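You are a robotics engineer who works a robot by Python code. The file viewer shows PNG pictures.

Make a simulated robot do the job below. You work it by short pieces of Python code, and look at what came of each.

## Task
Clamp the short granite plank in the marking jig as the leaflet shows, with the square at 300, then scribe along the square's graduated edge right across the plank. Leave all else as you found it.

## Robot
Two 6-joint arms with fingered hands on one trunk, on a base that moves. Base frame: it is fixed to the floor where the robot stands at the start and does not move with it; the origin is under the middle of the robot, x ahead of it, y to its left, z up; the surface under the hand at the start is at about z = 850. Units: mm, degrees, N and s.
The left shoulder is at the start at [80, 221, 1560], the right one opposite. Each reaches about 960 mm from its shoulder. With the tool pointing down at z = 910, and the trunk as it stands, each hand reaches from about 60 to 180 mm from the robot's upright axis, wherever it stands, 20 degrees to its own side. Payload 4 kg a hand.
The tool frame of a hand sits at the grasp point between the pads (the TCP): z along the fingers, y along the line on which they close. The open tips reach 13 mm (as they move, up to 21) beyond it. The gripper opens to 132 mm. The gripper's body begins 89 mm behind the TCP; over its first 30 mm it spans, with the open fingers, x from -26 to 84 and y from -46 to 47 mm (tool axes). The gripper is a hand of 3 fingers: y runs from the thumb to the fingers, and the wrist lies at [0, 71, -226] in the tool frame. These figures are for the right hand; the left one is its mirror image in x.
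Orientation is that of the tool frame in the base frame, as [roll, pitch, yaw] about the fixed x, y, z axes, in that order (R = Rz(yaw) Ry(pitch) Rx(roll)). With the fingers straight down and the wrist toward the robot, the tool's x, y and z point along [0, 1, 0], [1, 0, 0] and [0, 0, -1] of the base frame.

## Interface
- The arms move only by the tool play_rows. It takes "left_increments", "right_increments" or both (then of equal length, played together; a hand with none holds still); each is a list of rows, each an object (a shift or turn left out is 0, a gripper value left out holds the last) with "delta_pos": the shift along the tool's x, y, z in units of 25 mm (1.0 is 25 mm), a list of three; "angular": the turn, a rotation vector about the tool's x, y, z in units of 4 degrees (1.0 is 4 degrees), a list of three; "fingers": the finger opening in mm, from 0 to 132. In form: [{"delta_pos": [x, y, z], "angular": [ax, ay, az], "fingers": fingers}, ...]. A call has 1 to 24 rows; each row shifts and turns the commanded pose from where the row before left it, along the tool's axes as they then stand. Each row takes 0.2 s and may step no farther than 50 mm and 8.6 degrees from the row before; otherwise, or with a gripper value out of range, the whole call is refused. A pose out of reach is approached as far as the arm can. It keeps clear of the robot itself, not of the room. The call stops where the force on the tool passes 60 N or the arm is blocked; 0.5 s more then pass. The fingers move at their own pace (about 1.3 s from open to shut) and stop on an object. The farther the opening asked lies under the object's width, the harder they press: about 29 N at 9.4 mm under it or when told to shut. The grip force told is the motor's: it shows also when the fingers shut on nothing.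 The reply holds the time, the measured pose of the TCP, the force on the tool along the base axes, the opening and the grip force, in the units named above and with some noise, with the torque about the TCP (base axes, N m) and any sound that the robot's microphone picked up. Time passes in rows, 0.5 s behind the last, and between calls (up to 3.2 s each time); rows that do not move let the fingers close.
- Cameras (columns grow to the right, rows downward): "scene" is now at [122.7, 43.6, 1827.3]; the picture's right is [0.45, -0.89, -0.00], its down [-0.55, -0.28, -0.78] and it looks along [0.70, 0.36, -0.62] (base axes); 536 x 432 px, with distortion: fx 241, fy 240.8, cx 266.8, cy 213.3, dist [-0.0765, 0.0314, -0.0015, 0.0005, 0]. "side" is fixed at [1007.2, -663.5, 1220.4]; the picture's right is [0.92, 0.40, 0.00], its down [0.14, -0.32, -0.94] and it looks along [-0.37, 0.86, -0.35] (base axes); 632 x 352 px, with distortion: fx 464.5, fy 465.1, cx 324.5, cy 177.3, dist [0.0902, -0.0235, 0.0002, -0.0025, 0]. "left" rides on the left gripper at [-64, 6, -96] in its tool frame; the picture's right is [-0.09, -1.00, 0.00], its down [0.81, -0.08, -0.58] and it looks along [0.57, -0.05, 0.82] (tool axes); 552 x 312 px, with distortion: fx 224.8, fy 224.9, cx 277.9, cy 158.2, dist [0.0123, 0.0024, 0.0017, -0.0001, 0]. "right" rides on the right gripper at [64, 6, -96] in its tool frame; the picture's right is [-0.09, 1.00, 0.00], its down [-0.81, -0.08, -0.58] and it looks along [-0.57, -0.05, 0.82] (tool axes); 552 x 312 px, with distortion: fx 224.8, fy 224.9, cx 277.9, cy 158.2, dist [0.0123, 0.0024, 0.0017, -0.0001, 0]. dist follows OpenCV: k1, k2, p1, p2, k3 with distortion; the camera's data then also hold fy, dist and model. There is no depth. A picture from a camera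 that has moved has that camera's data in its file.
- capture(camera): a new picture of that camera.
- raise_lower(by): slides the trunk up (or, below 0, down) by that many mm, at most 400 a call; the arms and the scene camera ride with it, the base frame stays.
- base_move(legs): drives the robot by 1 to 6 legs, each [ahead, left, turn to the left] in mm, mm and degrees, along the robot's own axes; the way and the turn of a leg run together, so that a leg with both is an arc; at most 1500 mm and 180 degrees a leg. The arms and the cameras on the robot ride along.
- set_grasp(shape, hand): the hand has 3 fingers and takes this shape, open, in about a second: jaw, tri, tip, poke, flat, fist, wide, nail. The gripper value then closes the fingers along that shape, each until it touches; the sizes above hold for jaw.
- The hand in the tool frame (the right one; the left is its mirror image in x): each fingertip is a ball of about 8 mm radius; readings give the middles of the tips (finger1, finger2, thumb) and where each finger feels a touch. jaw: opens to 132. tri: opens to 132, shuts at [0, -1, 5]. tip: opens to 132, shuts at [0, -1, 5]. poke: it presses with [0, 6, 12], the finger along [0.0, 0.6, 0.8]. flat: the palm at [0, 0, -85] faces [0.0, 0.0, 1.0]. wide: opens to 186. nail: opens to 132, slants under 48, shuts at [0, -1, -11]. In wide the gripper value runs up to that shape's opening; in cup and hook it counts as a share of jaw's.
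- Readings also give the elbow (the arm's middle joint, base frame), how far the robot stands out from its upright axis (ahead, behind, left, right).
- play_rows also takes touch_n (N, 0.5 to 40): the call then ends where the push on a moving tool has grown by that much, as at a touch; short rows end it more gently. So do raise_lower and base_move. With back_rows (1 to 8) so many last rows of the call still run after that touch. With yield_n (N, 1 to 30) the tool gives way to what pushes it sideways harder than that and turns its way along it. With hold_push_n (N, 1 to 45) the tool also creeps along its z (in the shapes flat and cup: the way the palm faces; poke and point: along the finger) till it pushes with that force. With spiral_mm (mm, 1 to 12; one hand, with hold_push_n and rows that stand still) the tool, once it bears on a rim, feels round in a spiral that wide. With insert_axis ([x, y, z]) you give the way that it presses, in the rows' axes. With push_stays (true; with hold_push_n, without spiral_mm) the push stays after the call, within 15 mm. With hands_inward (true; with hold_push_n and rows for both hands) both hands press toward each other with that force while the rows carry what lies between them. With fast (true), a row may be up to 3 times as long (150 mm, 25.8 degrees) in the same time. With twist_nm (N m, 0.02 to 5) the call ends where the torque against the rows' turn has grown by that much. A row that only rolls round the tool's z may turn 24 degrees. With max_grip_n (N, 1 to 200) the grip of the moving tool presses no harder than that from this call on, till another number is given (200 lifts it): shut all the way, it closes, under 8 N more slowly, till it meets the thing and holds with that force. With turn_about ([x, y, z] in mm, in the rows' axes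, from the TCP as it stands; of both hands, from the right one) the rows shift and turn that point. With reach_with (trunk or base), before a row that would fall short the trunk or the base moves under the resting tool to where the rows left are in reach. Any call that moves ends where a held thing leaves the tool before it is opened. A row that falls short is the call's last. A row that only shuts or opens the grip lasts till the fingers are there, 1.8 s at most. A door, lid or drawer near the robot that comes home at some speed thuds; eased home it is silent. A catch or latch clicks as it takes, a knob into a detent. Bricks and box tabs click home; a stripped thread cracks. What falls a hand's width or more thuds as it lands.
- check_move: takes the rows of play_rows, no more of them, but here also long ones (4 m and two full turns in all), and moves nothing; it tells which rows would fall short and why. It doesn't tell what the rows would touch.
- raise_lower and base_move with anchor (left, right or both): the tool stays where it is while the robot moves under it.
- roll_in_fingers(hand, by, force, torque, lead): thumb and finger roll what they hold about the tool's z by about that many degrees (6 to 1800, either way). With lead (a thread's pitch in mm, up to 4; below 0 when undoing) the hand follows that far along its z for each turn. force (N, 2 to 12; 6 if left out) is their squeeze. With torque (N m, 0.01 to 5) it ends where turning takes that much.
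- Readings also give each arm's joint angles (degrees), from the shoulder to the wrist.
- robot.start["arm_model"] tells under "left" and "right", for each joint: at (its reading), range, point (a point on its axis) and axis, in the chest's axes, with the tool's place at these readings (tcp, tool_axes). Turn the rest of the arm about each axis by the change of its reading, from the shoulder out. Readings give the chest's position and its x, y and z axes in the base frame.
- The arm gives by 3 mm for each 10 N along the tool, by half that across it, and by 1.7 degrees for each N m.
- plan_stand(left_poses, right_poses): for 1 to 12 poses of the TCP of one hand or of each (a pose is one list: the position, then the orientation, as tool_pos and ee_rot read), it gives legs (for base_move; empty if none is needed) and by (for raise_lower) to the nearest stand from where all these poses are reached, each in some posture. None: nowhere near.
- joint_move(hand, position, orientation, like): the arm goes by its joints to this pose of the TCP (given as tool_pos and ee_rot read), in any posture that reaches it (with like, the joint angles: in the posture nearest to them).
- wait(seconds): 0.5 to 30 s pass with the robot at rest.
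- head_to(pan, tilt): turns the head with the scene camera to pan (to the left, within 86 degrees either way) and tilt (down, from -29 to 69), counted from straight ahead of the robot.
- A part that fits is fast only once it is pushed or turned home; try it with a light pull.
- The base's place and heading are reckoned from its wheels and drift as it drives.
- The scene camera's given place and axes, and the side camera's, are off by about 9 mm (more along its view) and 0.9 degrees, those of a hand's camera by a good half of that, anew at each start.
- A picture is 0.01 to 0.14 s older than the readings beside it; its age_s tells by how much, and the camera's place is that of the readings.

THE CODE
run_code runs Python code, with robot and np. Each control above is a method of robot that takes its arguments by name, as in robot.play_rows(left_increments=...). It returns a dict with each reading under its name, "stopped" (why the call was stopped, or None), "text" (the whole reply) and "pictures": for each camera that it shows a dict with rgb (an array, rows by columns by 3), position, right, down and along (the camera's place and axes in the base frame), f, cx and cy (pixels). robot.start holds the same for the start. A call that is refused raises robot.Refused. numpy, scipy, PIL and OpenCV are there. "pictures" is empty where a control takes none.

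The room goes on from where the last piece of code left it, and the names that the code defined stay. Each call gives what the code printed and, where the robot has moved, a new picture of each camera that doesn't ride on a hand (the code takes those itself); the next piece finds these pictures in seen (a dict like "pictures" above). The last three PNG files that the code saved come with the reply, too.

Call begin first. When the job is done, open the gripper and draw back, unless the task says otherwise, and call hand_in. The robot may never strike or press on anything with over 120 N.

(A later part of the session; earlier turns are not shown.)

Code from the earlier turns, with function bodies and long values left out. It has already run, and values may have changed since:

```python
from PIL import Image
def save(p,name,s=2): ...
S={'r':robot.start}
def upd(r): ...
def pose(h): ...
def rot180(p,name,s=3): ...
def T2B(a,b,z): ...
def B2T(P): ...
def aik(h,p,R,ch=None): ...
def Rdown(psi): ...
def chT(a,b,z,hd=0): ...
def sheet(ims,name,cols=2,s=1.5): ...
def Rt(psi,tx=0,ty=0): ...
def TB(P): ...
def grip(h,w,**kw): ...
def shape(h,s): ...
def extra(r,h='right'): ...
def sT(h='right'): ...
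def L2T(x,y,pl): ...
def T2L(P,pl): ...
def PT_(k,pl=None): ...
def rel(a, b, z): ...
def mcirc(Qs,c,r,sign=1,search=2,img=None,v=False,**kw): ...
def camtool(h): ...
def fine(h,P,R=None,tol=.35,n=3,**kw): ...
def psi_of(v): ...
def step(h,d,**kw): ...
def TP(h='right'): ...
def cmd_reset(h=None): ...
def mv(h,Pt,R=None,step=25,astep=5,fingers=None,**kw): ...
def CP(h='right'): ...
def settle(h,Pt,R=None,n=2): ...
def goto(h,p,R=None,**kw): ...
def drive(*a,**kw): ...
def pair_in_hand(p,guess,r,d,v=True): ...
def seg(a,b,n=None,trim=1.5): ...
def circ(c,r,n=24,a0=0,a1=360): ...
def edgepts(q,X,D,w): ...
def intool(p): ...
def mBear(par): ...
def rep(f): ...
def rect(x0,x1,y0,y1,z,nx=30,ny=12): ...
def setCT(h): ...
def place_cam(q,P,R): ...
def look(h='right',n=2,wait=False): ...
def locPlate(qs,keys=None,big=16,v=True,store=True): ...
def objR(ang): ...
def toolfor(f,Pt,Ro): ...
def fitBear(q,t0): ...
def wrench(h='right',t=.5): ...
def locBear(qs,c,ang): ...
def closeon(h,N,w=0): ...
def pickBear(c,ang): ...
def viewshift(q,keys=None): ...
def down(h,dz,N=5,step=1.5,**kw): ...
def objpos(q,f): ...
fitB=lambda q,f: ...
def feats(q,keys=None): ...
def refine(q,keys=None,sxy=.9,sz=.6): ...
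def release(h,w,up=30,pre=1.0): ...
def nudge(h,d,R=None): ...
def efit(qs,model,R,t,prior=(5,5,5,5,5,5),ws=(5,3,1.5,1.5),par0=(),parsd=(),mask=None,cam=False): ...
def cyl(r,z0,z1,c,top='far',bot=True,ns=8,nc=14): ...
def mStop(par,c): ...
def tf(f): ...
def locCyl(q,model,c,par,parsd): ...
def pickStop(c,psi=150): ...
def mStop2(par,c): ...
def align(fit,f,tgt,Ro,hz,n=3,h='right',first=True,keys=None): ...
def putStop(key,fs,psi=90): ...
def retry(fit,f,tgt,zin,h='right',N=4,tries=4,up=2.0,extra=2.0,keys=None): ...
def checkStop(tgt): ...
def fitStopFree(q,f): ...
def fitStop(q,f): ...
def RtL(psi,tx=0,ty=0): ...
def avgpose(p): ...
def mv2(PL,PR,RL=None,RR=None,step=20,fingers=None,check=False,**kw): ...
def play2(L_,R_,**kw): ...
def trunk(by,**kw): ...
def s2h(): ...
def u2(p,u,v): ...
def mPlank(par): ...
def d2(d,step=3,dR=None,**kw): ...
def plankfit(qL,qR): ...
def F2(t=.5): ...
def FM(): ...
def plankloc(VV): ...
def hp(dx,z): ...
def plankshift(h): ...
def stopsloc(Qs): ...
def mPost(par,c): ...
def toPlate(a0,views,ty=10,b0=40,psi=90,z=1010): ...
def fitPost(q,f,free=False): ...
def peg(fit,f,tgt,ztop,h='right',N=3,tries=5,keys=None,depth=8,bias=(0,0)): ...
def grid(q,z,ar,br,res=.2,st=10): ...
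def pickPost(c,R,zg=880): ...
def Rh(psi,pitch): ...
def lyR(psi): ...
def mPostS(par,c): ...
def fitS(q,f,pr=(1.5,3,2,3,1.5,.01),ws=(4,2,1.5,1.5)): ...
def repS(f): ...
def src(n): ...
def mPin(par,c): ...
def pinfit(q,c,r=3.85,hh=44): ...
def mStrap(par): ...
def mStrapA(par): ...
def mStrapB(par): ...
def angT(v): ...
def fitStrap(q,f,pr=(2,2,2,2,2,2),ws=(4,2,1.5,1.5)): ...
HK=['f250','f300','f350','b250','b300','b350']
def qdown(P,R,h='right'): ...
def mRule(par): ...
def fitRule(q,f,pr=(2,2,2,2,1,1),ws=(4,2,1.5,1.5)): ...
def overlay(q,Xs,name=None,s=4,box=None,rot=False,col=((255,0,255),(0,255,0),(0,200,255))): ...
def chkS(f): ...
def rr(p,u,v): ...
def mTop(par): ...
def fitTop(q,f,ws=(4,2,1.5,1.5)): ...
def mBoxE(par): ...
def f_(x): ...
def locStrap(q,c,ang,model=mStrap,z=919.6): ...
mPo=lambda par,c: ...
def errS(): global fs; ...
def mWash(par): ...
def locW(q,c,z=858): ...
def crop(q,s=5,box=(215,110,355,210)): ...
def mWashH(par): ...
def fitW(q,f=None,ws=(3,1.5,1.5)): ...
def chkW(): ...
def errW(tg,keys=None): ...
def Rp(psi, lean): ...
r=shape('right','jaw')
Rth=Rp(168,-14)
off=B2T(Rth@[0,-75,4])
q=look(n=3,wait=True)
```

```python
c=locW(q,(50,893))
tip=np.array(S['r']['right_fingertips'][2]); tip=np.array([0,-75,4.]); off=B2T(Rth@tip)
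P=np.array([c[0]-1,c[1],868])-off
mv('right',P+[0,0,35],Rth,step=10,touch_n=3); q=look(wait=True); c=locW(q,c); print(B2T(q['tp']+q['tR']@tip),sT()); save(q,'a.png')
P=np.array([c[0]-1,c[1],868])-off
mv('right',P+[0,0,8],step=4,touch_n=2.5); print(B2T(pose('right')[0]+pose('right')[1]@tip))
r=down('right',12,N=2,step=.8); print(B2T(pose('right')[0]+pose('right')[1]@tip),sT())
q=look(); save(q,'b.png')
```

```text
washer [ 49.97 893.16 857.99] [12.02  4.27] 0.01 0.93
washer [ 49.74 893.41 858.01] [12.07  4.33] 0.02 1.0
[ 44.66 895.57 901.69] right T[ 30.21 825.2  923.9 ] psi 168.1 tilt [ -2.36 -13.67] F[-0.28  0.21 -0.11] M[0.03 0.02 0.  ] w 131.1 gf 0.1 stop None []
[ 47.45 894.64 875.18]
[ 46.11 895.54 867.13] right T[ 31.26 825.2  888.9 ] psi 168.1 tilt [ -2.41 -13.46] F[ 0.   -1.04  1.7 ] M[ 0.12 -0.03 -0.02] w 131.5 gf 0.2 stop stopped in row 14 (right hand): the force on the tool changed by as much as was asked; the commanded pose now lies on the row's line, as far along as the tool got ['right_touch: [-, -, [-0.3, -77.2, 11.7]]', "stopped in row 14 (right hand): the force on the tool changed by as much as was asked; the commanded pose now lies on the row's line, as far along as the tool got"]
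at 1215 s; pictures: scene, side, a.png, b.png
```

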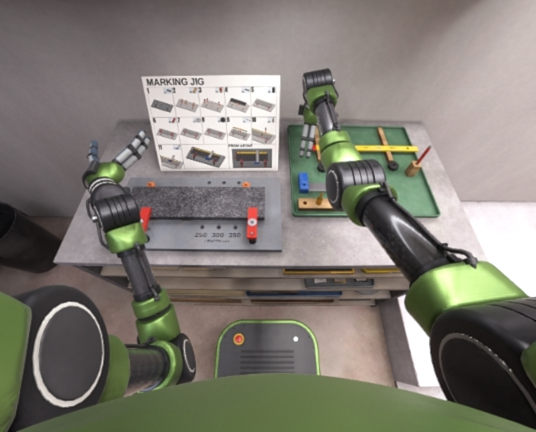

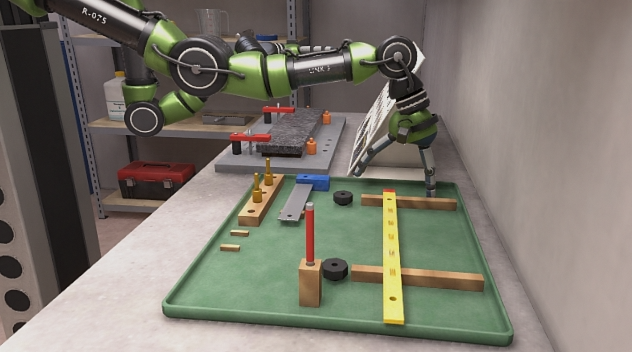

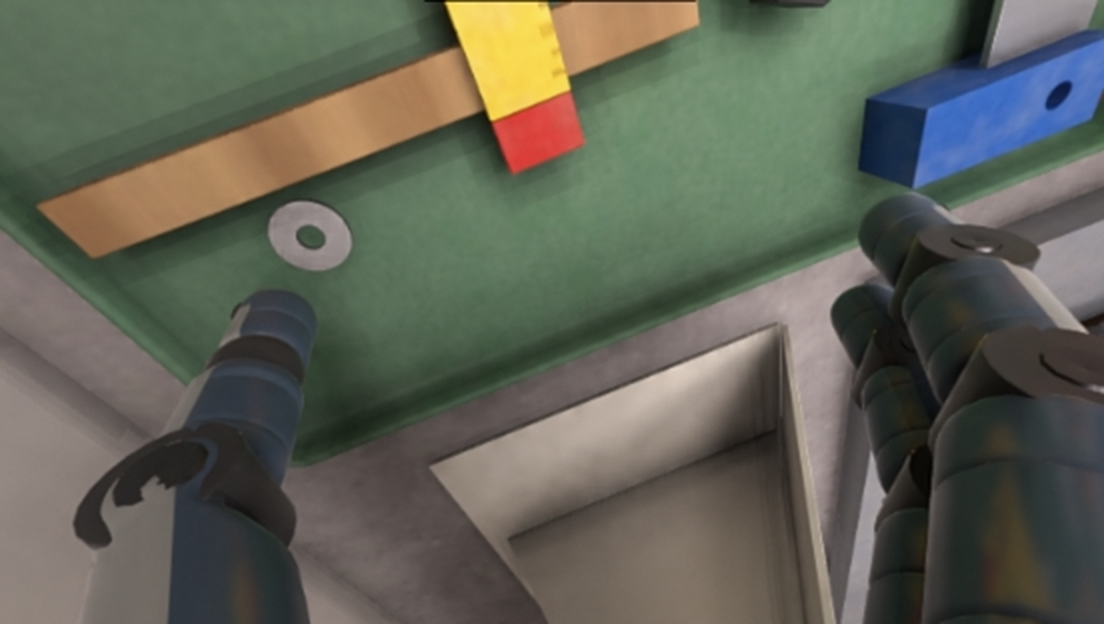

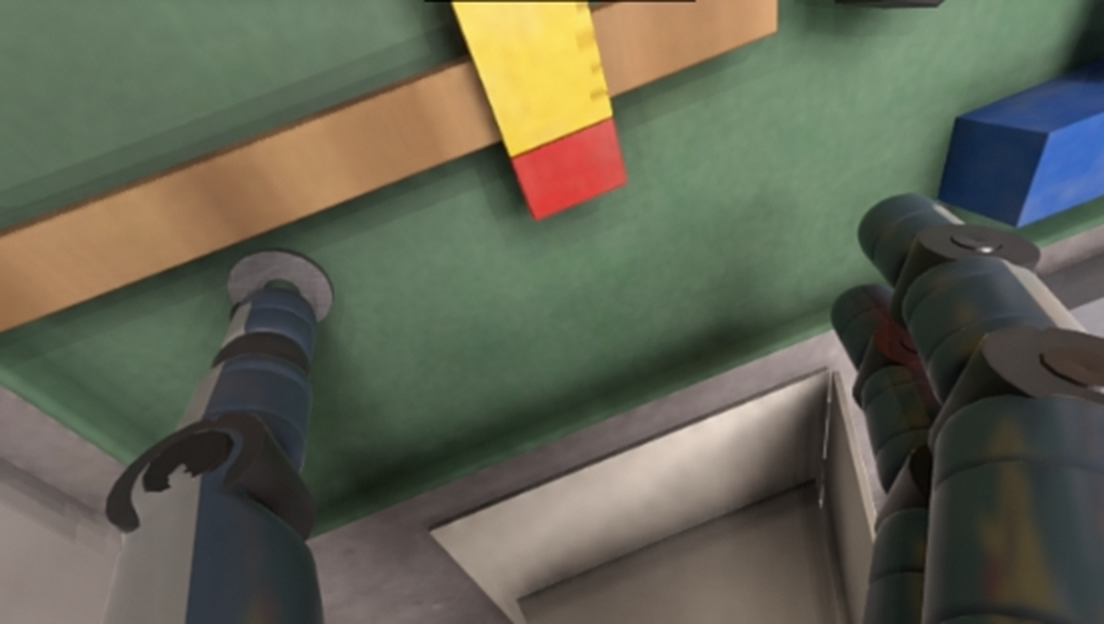

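```python
R=pose('right')[1]; d=R.T@T2B(-23,-17,0)/25/10
r=upd(robot.play_rows(right_increments=[{}]*3+[{'delta_pos':[float(x) for x in d]}]*10,hold_push_n=3)); cmd_reset('right'); print(sT(),B2T(pose('right')[0]+pose('right')[1]@tip))
down('right',-45,N=0,step=6); q=look(wait=True); save(q,'a.png'); Image.fromarray(grid(q,858,(-90,130),(760,960),.25)).save('b.png')
```

```text
right T[  7.84 807.42 888.5 ] psi 168.1 tilt [ -2.3  -13.38] F[0.49 0.59 2.  ] M[ 0.16 -0.05 -0.03] w 131.5 gf 0.0 stop None ['right_touch: [-, -, [0.0, -78.2, 12.1]]'] [ 22.74 877.78 866.85]
at 1221 s; pictures: scene, side, a.png, b.png
```

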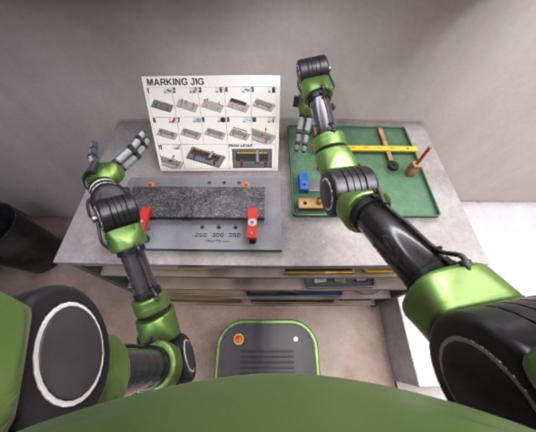

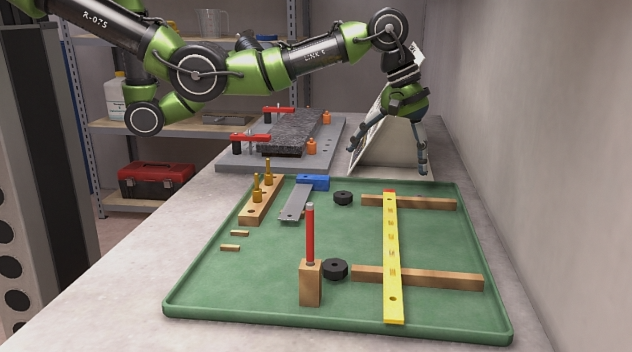

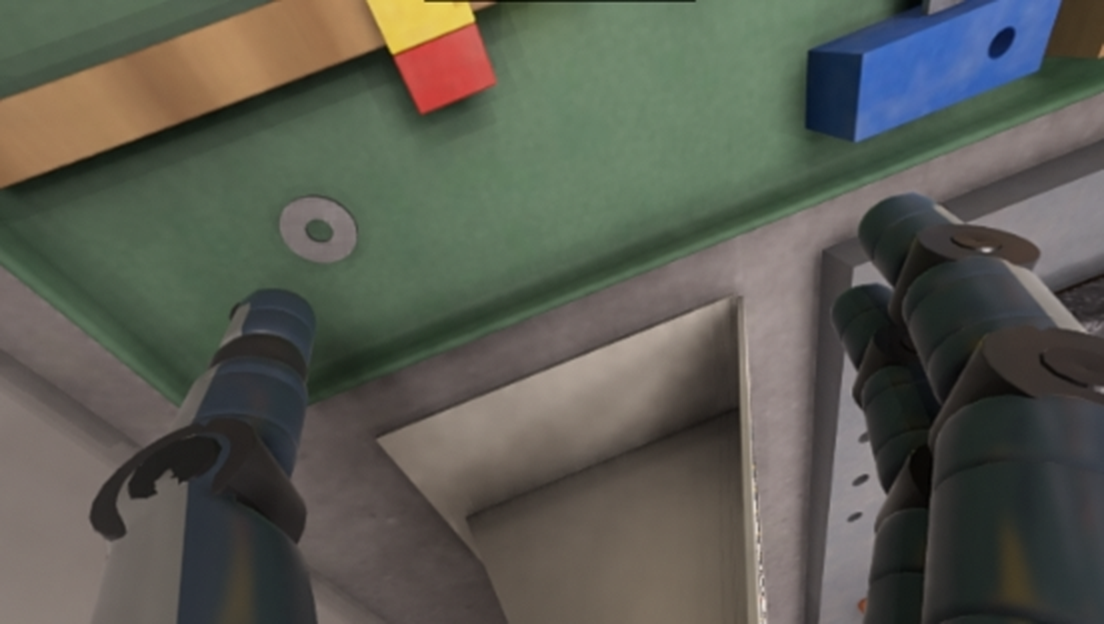

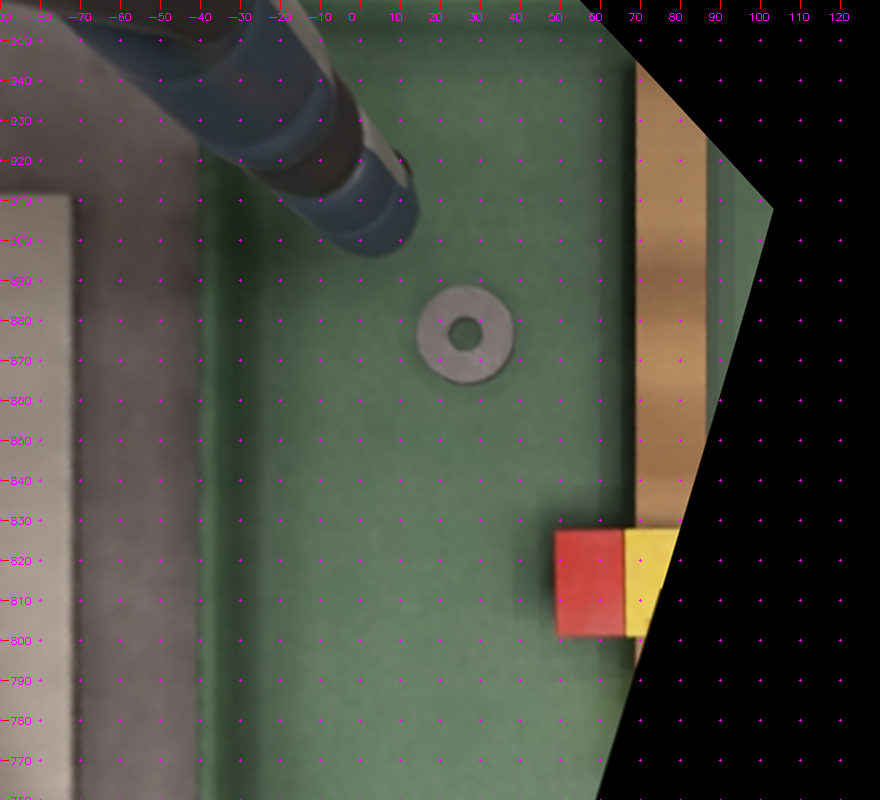

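```python
c=locW(q,(26.5,876.5))
mv('right',(30,850,940),Rdown(165),step=10); shape('right','nail'); grip('right',34,max_grip_n=10); grip('right',34); print(S['r']['right_fingertips'])
mv('right',(c[0],c[1],895),Rdown(165),step=10,touch_n=3); q=look(wait=True); c=locW(q,c); print(q['tR'].T@(T2B(*c)-q['tp']),sT())
r=mv('right',(c[0],c[1],864),step=2.5,touch_n=2); q=look(); c=locW(q,c); e=q['tR'].T@(T2B(*c)-q['tp']); print(e,sT())
save(q,'a.png')
```

```text
washer [ 26.22 876.61 857.99] [11.99  4.33] 0.02 1.0
[[11.7, 24.9, -11.0], [-11.6, 24.6, -11.0], [0.3, -26.3, -9.7]]
washer [ 25.98 876.63 858.02] [12.1  4.3] 0.01 1.0
[ 1.08  2.03 37.32] right T[ 25.77 878.87 896.6 ] psi 165.0 tilt [0.03 0.1 ] F[-0.08 -0.04 -0.04] M[-0.02 -0.02 -0.01] w 33.6 gf 0.0 stop None []
washer [ 25.64 875.64 858.01] [12.06  4.33] 0.01 1.0
[1.89 0.38 6.11] right T[ 24.08 877.39 864.3 ] psi 165.0 tilt [0.03 0.1 ] F[-0.66 -0.12  0.4 ] M[-0.   -0.01 -0.02] w 33.6 gf 0.0 stop None []
at 1233 s; pictures: scene, side, a.png
```

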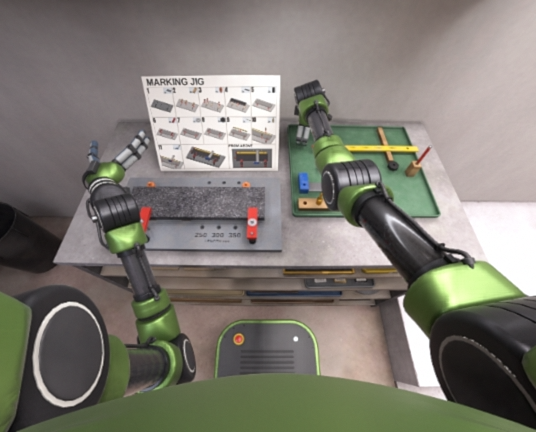

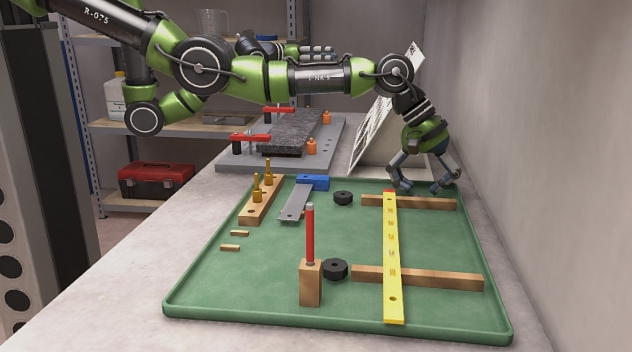

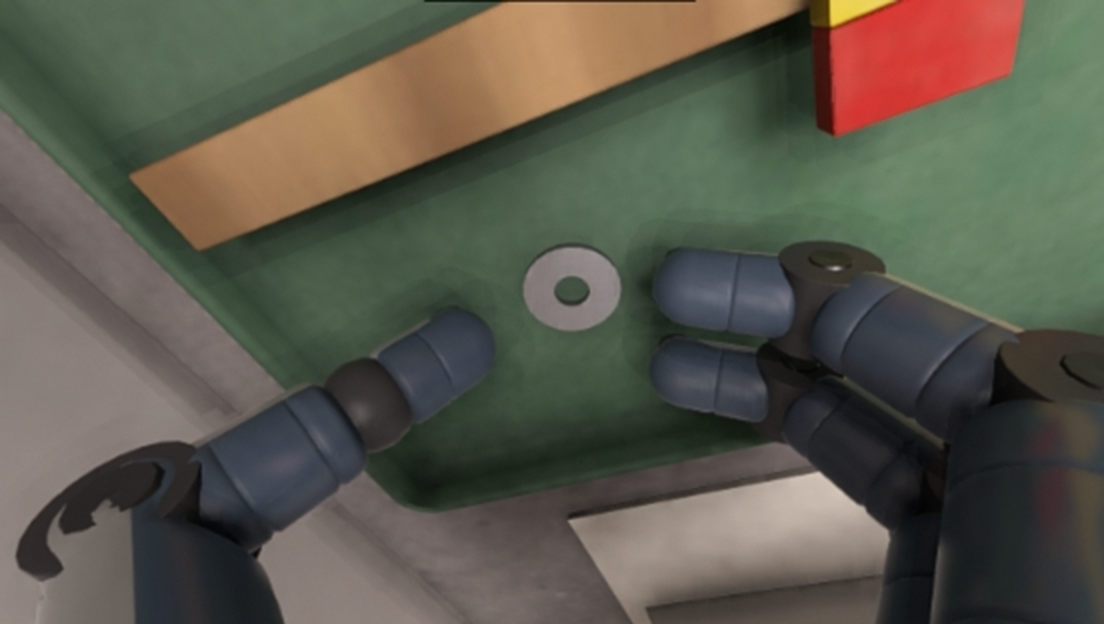

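```python
nudge('right',B2T(q['tR']@[1.7,0,0]))
r=upd(robot.play_rows(right_increments=[{}]*12,hold_push_n=3)); print(sT())
q0=look(); c=locW(q0,c); e=q0['tR'].T@(T2B(*c)-q0['tp']); print(e)
assert abs(e[0])<1.6 and e[2]<-2.5
r=upd(robot.play_rows(right_increments=[{'fingers':0.}]+[{}]*5,hold_push_n=3,max_grip_n=5)); cmd_reset('right'); print(sT(),S['r']['right_fingertips'])
q1=look()
down('right',-16,N=0,step=8); q=look(wait=True); print(sT(),S['r']['right_fingertips']); chkW()
sheet([crop(q0),crop(q1),crop(q)],'a.png',2,1)
```

```text
right T[ 25.08 876.16 853.9 ] psi 165.0 tilt [0.17 0.26] F[-0.05  0.08  0.77] M[ 0.07 -0.04  0.  ] w 34.6 gf 0.1 stop None ['right_touch: [-, -, [0.2, -24.8, -1.2]]']
washer [ 25.13 875.69 858.04] [12.11  4.35] 0.01 1.0
[-0.51  0.18 -3.7 ]
right T[ 24.85 876.12 854.4 ] psi 165.0 tilt [0.15 0.17] F[-0.87  0.2   3.1 ] M[0.03 0.02 0.02] w 11.2 gf 4.5 stop None ['right_touch: [[7.1, 10.1, -3.6], [-6.8, 8.3, -3.1], [0.9, -12.6, -3.4]]'] [[12.2, 13.6, -10.8], [-12.7, 13.6, -9.5], [-0.3, -15.3, -11.9]]
right T[ 27.72 875.58 868.1 ] psi 165.1 tilt [0.03 0.1 ] F[-0.17  0.03  0.04] M[-0.03  0.01  0.02] w 11.1 gf 5.2 stop None ['right_touch: [[7.7, 7.8, -2.6], [-7.3, 6.5, -3.2], [0.7, -13.3, -1.9]]'] [[12.2, 13.6, -10.8], [-12.7, 13.6, -9.5], [-0.3, -15.3, -11.9]]
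W [ 0.73 -1.39 -3.6 ] 0.13 1.0 w 11.1 T [ 27.72 875.58 868.1 ]
at 1241 s; pictures: scene, side, a.png
```

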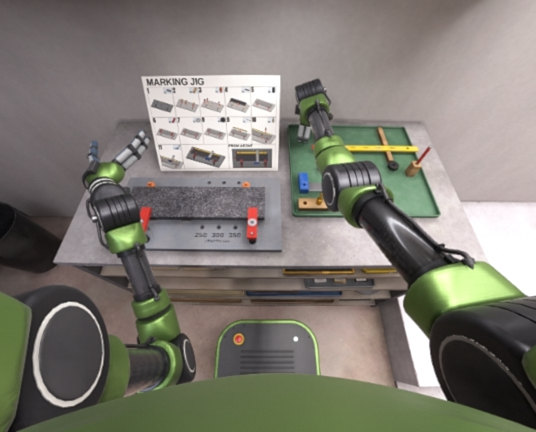

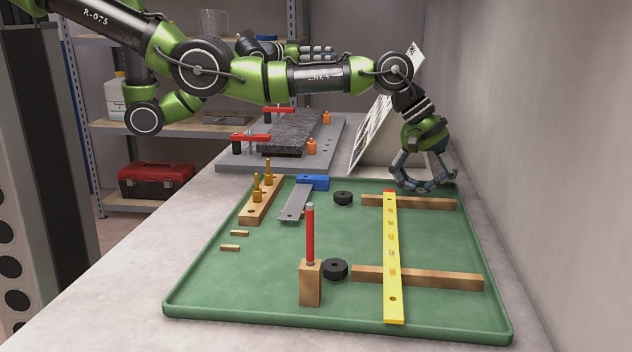

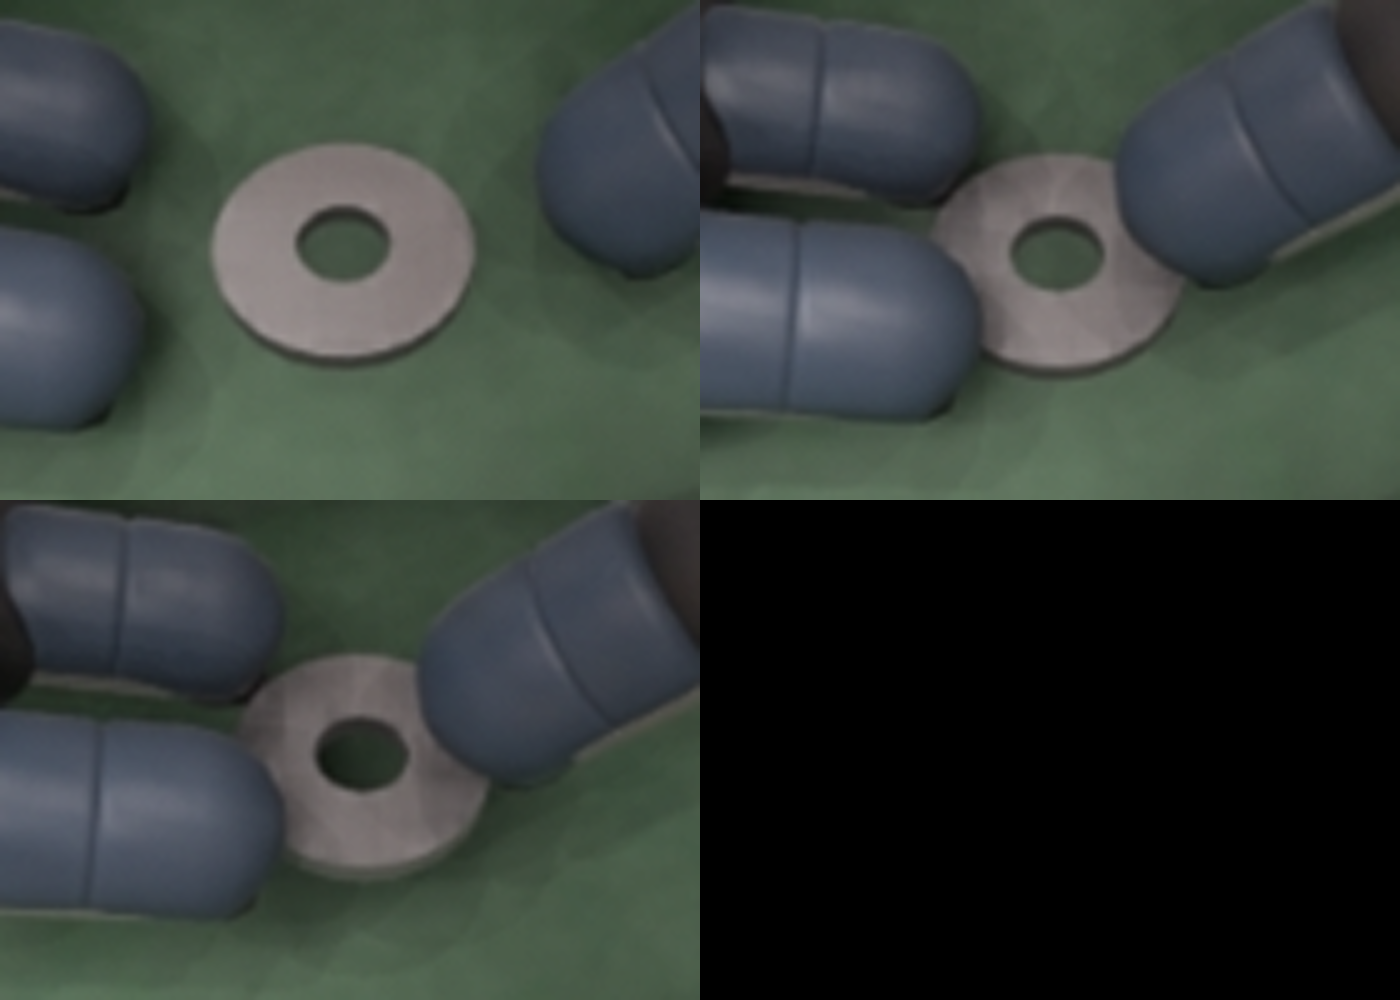

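```python
mv('right',(35,865,915),step=10); chkW()
mv('right',(130,730,935),Rdown(140),step=14,astep=3); chkW()
trunk(1480-S['r']['chest position'][2],anchor='right'); chkW()
mv('right',(175,620,960),Rdown(92),step=14,astep=4); chkW()
trunk(1535-S['r']['chest position'][2],anchor='right'); chkW()
mv('right',(175,605,958),step=10)
drive(-500,5); chkW()
mv('right',(CP()[0],555,945),step=8)
drive(-715,-40); chkW()
qs=[]
for a,b in [(-370,495),(-440,485)]:
    mv('right',(a,b,960),Rdown(90),step=10); qs.append(look(wait=True))
locPlate(qs); fw,q=chkW(); rot180(q,'a.png',2)
```

```text
W [ 0.78 -1.4  -3.6 ] 0.12 1.0 w 11.1 T [ 39.11 864.39 912.7 ]
W [ 0.89 -0.96 -3.59] 0.07 0.98 w 11.1 T [131.2  729.89 935.7 ]
trunk 1480.6 None ['right_touch: [[6.8, 8.3, -3.2], [-7.0, 8.3, -3.5], [1.2, -13.2, -2.0]]']
W [ 0.89 -0.97 -3.59] 0.1 1.0 w 11.0 T [130.85 729.06 934.1 ]
W [ 0.96 -1.71 -3.6 ] 0.23 0.83 w 10.4 T [177.54 622.61 961.3 ]
trunk 1535.3 None ['right_touch: [[6.5, 9.3, -3.3], [-6.8, 6.4, -2.8], [1.1, -13.1, -1.9]]']
W [ 1.03 -1.18 -3.58] 0.12 0.85 w 10.9 T [176.98 622.47 960.9 ]
base [-498.3    4.1    0. ] None []
W [ 0.85 -1.36 -3.61] 0.18 0.7 w 11.0 T [-216.17  547.96  959.4 ]
base [-714.5  -40.5   -0.5] None []
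W [ 0.9  -1.31 -3.6 ] 0.14 0.85 w 11.0 T [-428.82  511.04  943.5 ]
 view 0 ['f250', 'f300', 'f350'] mean [ 0.17 -0.31] sd [0.12 0.01]
 view 1 ['f250', 'f300', 'f350'] mean [-0.16  0.32] sd [0.08 0.08]
plate [-546.4   554.24   -0.09] change [-3.01 -2.73 -0.11]
W [ 0.98 -1.18 -3.6 ] 0.12 0.95 w 10.9 T [-439.64  482.95  961.2 ]
at 1266 s; pictures: scene, side, a.png
```

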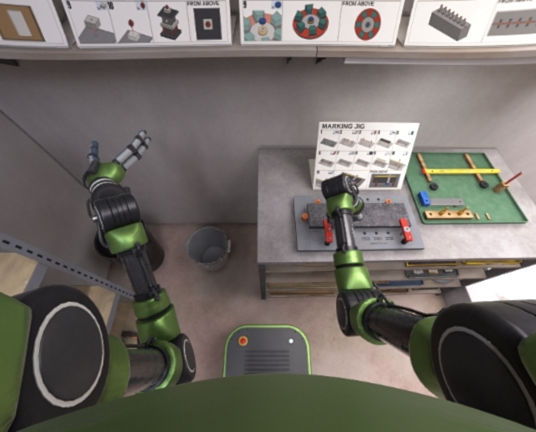

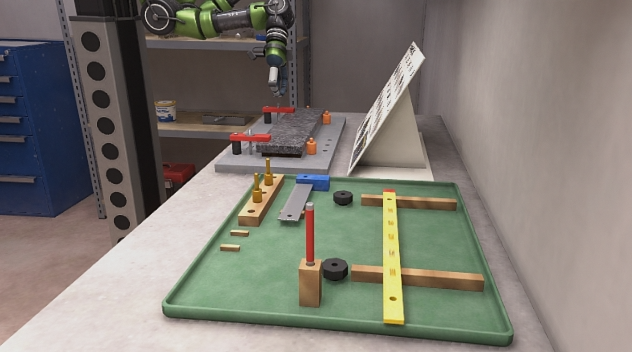

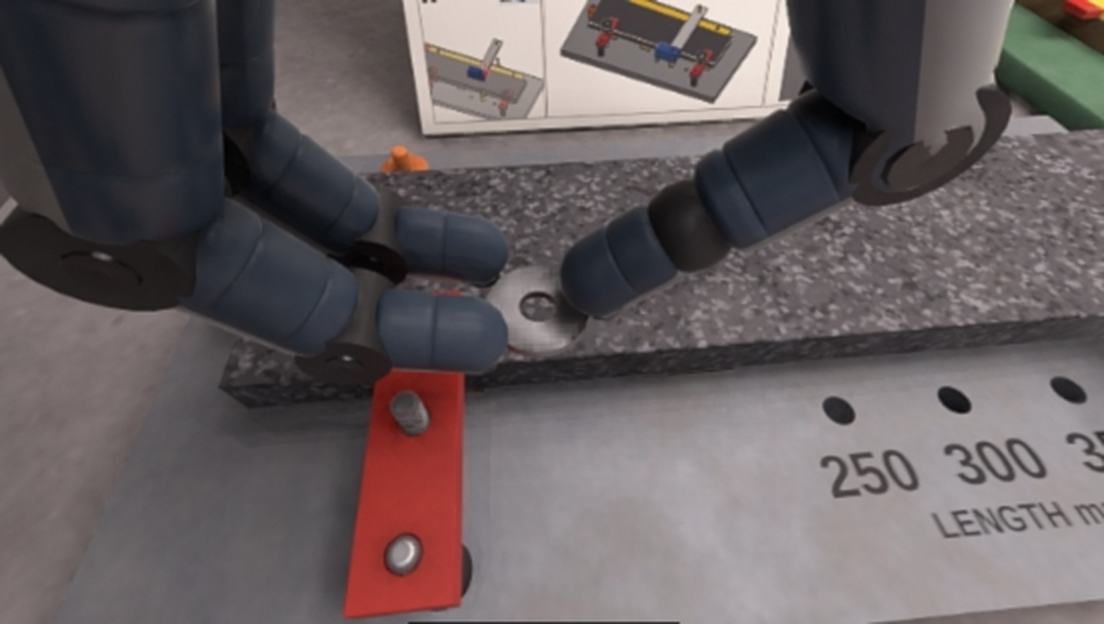

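```python
def mStrapN(par=None): return [seg((-46.7,-13,0),(-46.7,13,0),12),seg((-46.7,13,0),(-22,13,0),14),seg((-46.7,-13,0),(-22,-13,0),14),circ((-34.6,0,0),4.55,24)]
def strapref(q,c):
    f=efit(q,mStrapN(),objR(90+S['pl'][2]),T2B(c[0],c[1],919.6),prior=(2,2,.15,.1,.1,.25),ws=(4,2,1.5,1.5)); return tf(f),f
def studtop(q,c):
    f=efit(q,lambda par,cc:[circ((0,0,0),par[0],20)]+cyl(4,-9,-2,cc,None,False,8),objR(0),T2B(c[0],c[1],933.6),prior=(2,2,.15,.01,.01,.01),par0=(3.0,),parsd=(.15,),cam=True,ws=(2.5,1.5,1.2)); return tf(f),f
c0=PT_('sL')
for qq in qs:
    q_,ks=refine(qq,HK); a_,f=strapref(q_,c0); b_,f2=studtop(q_,c0); print(a_-c0,f['inl'],b_-c0,f2['inl'])
tg=PT_((70,-78,936))
fw=fitW(q); Pt=B2T(T2B(*tg)-Rdown(90)@fw['t']); mv('right',Pt+[0,3,26],step=8); e,q,f=errW(tg)
a_,f=strapref(q,c0); b_,f2=studtop(q,c0); print(a_-c0,f['inl'],b_-c0,f2['inl'])
overlay(q,[f['X'],f2['X']],'a.png',s=7,rot=True)
```

```text
[ -1.11   0.14 -14.41] 1.0 [ 0.34 -0.3  -0.41] 0.8285714285714286
[ -0.61  -0.55 -14.46] 0.7291666666666666 [ 0.11 -0.3  -0.37] 0.8888888888888888
err [-0.78  3.51 25.3 ] ['f250', 'f300'] [ 0.98 -1.19 -3.6 ] 0.89 F [-0.26  0.18  0.  ] w 10.9
[ -0.87  -0.96 -14.51] 0.671875 [-0.13  0.23 -0.38] 0.8333333333333334
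at 1268 s; pictures: scene, side, a.png
```

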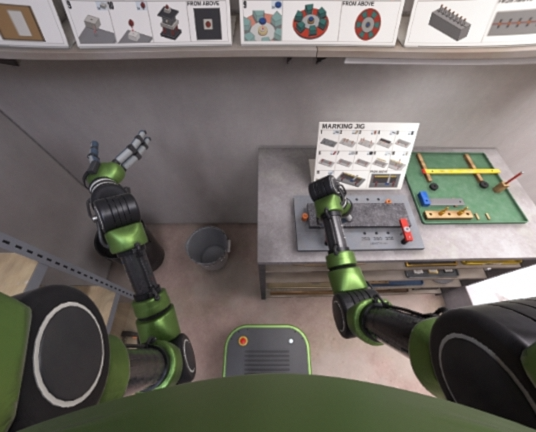

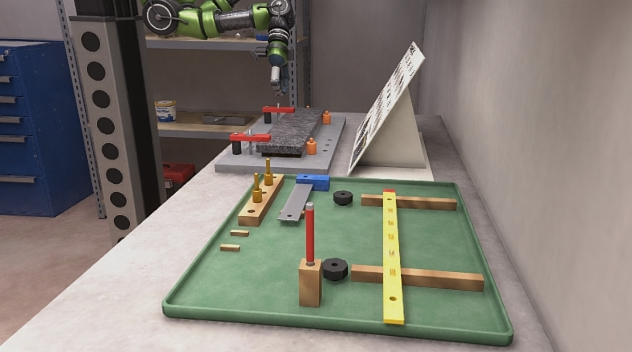

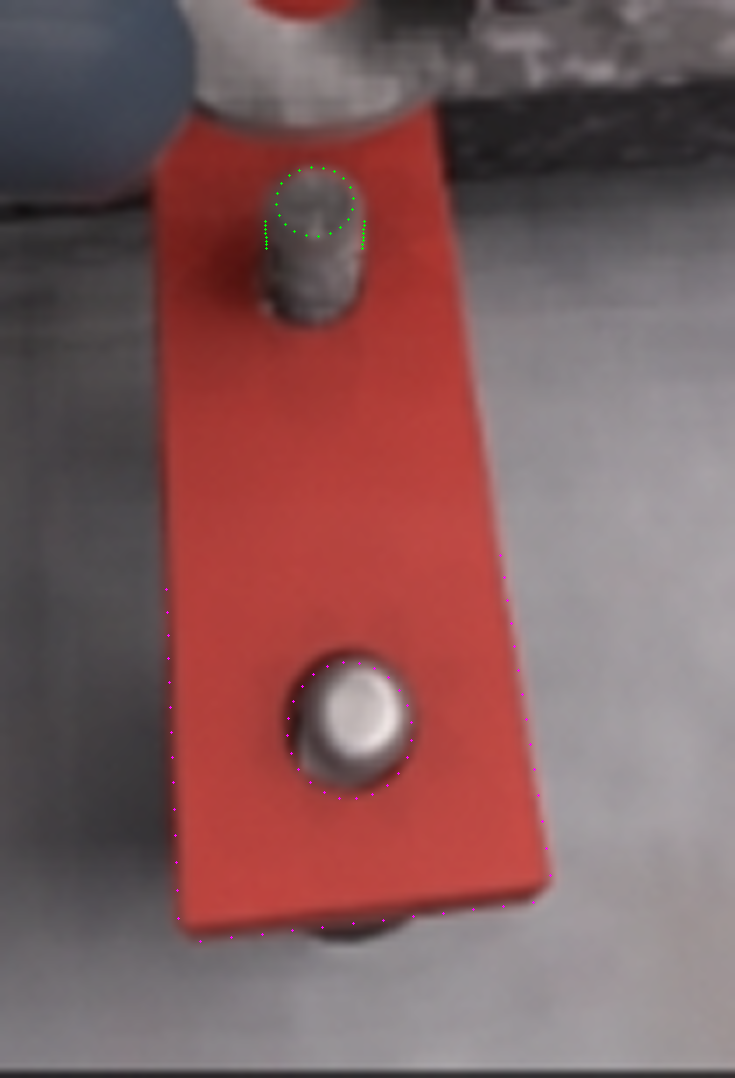

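```python
bias=np.array([0,-.2,0])
nudge('right',(-e[0],-e[1],-e[2]+4))
for i in range(5):
    e,q,f=errW(tg); e=e-bias
    if np.linalg.norm(e[:2])<.5: break
    nudge('right',(-e[0]*.7,-e[1]*.7,(3-e[2])*.7))
ims=[crop(q)]
for dz in (e[2]+.5,3,3):
    r=down('right',dz,N=1.8,step=.5); e,q,f=errW(tg); ims.append(crop(q)); print(r['stopped'])
    if r['stopped']: break
sheet(ims,'a.png',2,1)
```

```text
err [1.55 0.02 3.49] ['f250', 'f300'] [ 0.96 -1.14 -3.6 ] 0.98 F [-0.21 -0.36  0.  ] w 10.9
err [-0.53 -0.42  3.28] ['f250'] [ 0.96 -1.16 -3.6 ] 0.91 F [ 0.18 -0.78  0.2 ] w 10.9
err [-0.02 -0.2   3.52] ['f250', 'f300'] [ 0.97 -1.18 -3.6 ] 0.96 F [-0.31 -0.33 -0.6 ] w 10.9
err [ 0.74 -0.18  0.12] ['f250'] [ 0.99 -1.18 -3.6 ] 0.98 F [-0.44 -1.12 -0.2 ] w 10.9
None
err [1.26 0.   0.32] ['f250'] [ 0.94 -1.21 -3.6 ] 0.96 F [ 0.35  0.83 -0.2 ] w 10.9
stopped in row 4 (right hand): the force on the tool changed by as much as was asked; the commanded pose now lies on the row's line, as far along as the tool got
at 1273 s; pictures: scene, side, a.png
```

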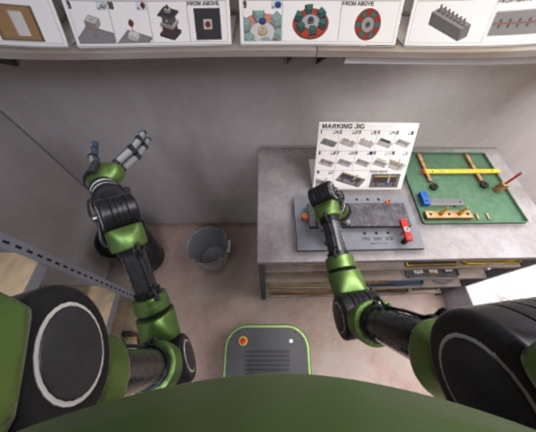

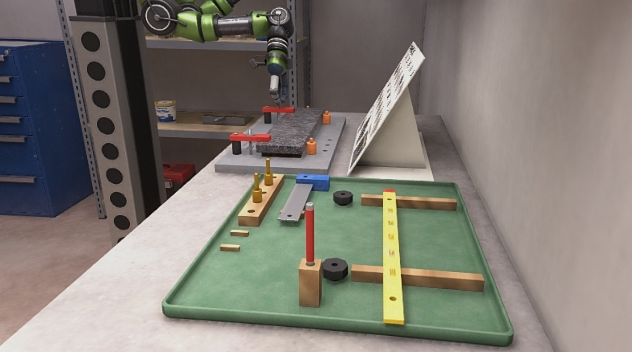

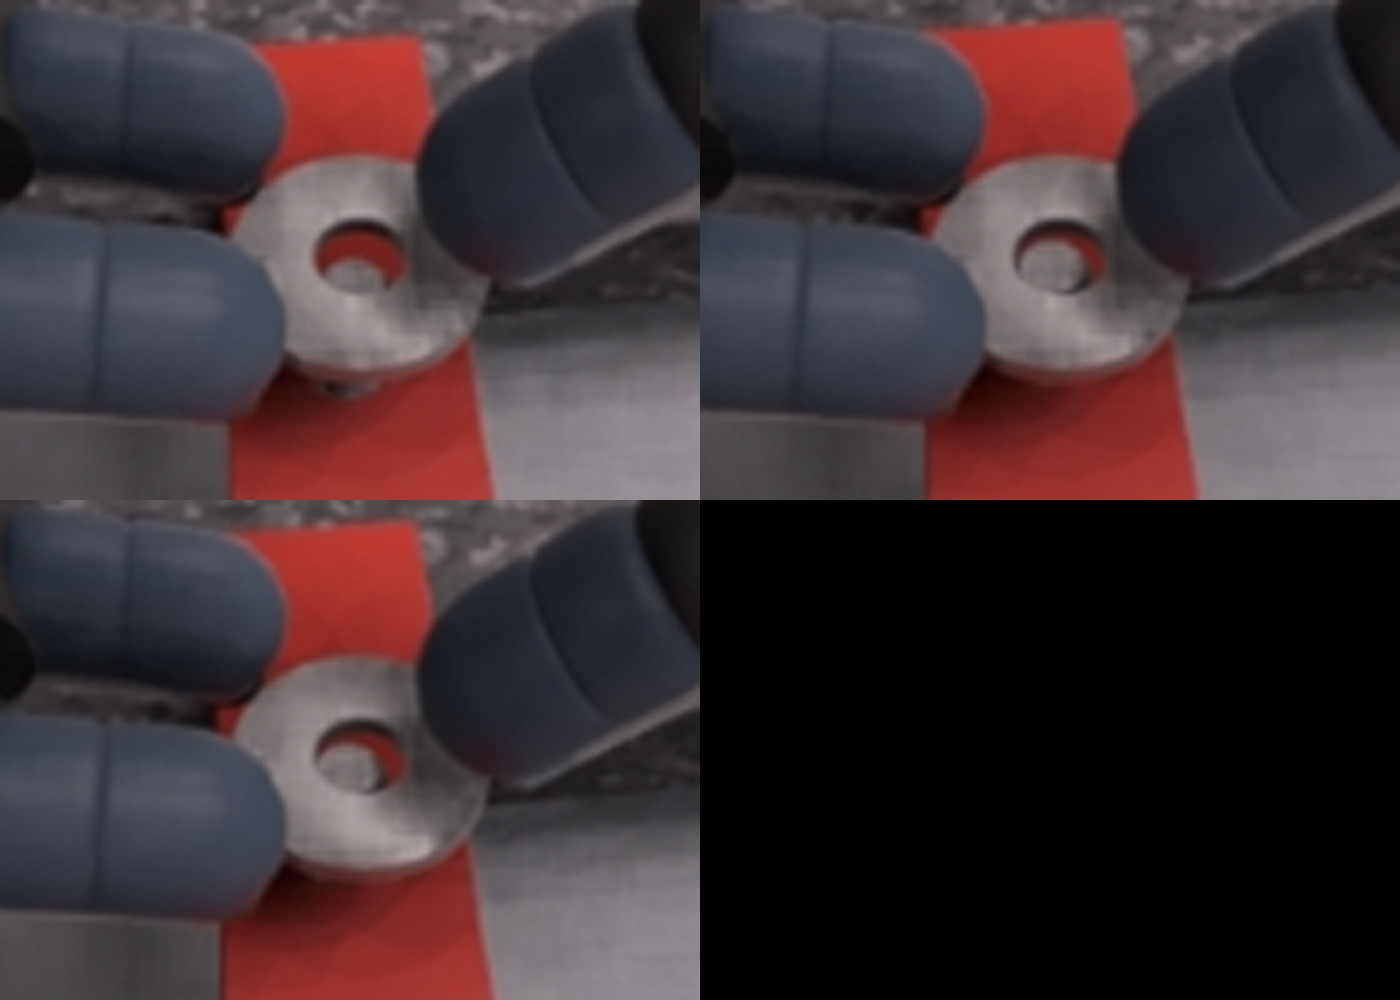

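```python
nudge('right',(-1.3,0,.3)); e,q,f=errW(tg); ims=[crop(q)]
for i in range(2):
    if np.linalg.norm(e[:2])<.55: break
    nudge('right',(-e[0]*.7,-e[1]*.7,0)); e,q,f=errW(tg); ims=[crop(q)]
for dz in (3,3,3):
    r=down('right',dz,N=2,step=.5); e,q,f=errW(tg); ims.append(crop(q)); print(r['stopped'])
    if r['stopped']: break
sheet(ims,'a.png',2,1)
```

```text
err [-1.16 -0.66  0.72] ['f250'] [ 0.97 -1.32 -3.6 ] 0.96 F [ 0.48 -0.14 -0.5 ] w 10.9
err [0.45 0.65 0.39] ['f250'] [ 0.94 -1.24 -3.6 ] 0.89 F [-0.77  0.23  0.7 ] w 10.9
err [ 0.59 -0.   -0.  ] ['f250'] [ 0.96 -1.27 -3.6 ] 0.98 F [-0.71 -0.63  0.5 ] w 10.9
err [-0.35 -0.15 -3.07] ['f250'] [ 0.89 -1.37 -3.6 ] 0.86 F [-0.07  0.12 -0.5 ] w 10.9
None
err [ 0.37 -0.04 -5.34] ['f250'] [ 0.87 -1.41 -3.61] 0.76 F [-0.83  0.35 -0.3 ] w 10.9
None
err [ 0.19 -0.72 -8.79] ['f250'] [ 0.88 -1.42 -3.6 ] 0.83 F [ 0.25  0.13 -0.1 ] w 10.9
None
at 1280 s; pictures: scene, side, a.png
```

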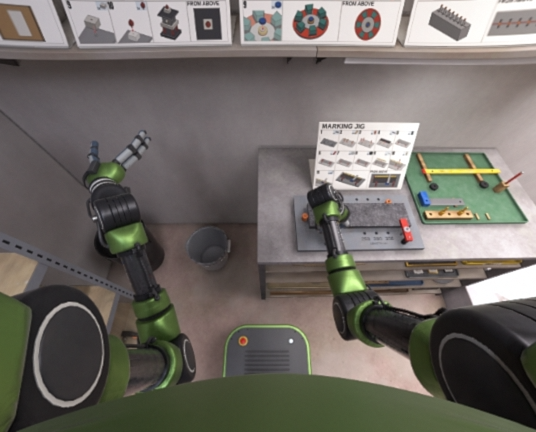

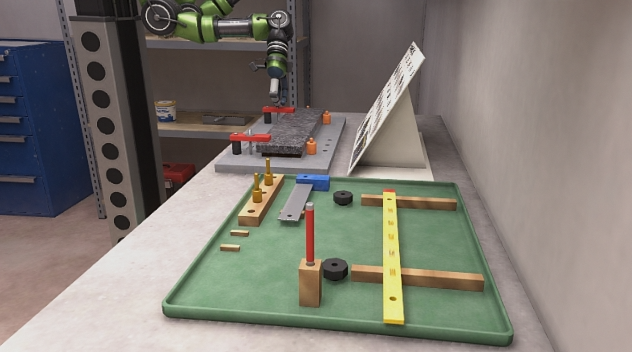

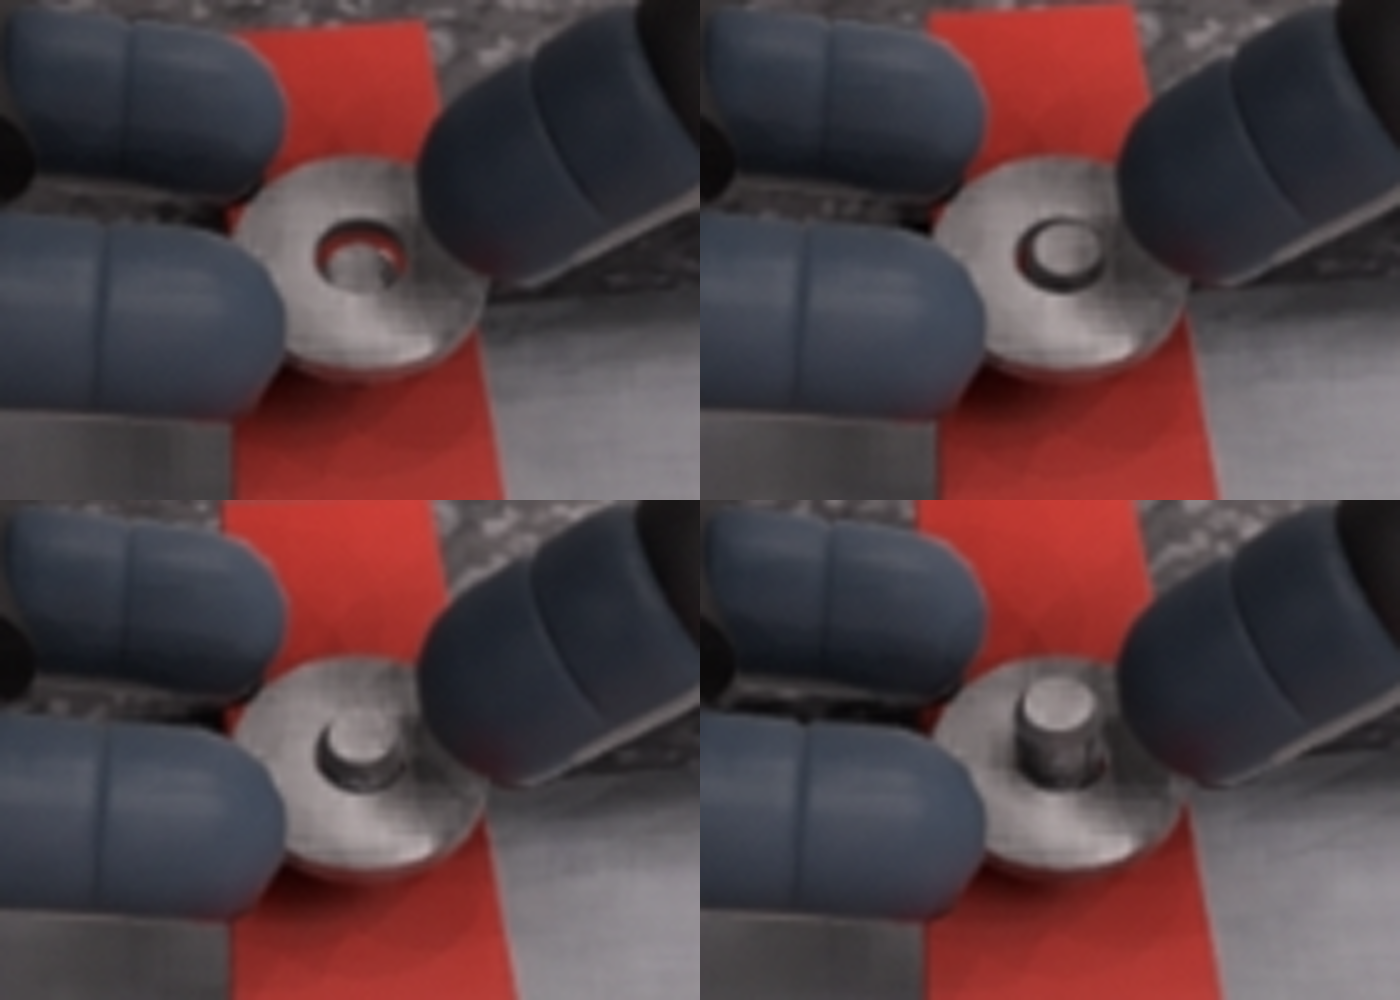

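```python
down('right',2.5,N=0); grip('right',20); grip('right',34); down('right',-40,N=0,step=8); q=look(wait=True); rot180(q,'a.png',2)
mv('right',(-470,520,1000),step=15); shape('right','jaw'); grip('right',132,max_grip_n=20)
VV=[]
for P,R in [((-490,600,975),Rt(100,0,12)),((-330,600,1000),Rt(100,0,12)),((-200,590,975),Rt(100,0,12))]:
    goto('right',T2B(*P),R,zmin=935); VV.append(look(n=3,wait=True))
locPlate(VV,keys=HK,big=0); fpl,Qs_=plankloc(VV); stopsloc(Qs_)
rot180(VV[0],'b.png',2); rot180(VV[2],'c.png',2)
```

```text
view 0 ['b250', 'b300'] mean [0.13 0.17] sd [0.03 0.04]
 view 1 ['b250', 'b300', 'b350'] mean [-0.27 -1.22] sd [0.14 0.09]
 view 2 ['b250', 'b300', 'b350'] mean [0.13 0.41] sd [0.03 0.12]
plate [-545.86  552.87    0.08] change [ 0.54 -1.38  0.17]
plank local [210.05   0.09] z 908.0857641410503 rot [-0.05  0.23 -0.14] [419.19 110.  ] 0.12780034345822083 0.8387096774193549
hL right [-0.92 -0.11 -0.11] 0.37 0.59
hBL right [-0.81  1.1  -0.09] 0.44 0.61
hBR right [-0.26  0.6  -0.09] 0.25 0.76
hBR right [-0.46  0.63 -0.1 ] 0.41 0.6
at 1293 s; pictures: scene, side, a.png, b.png, c.png
```

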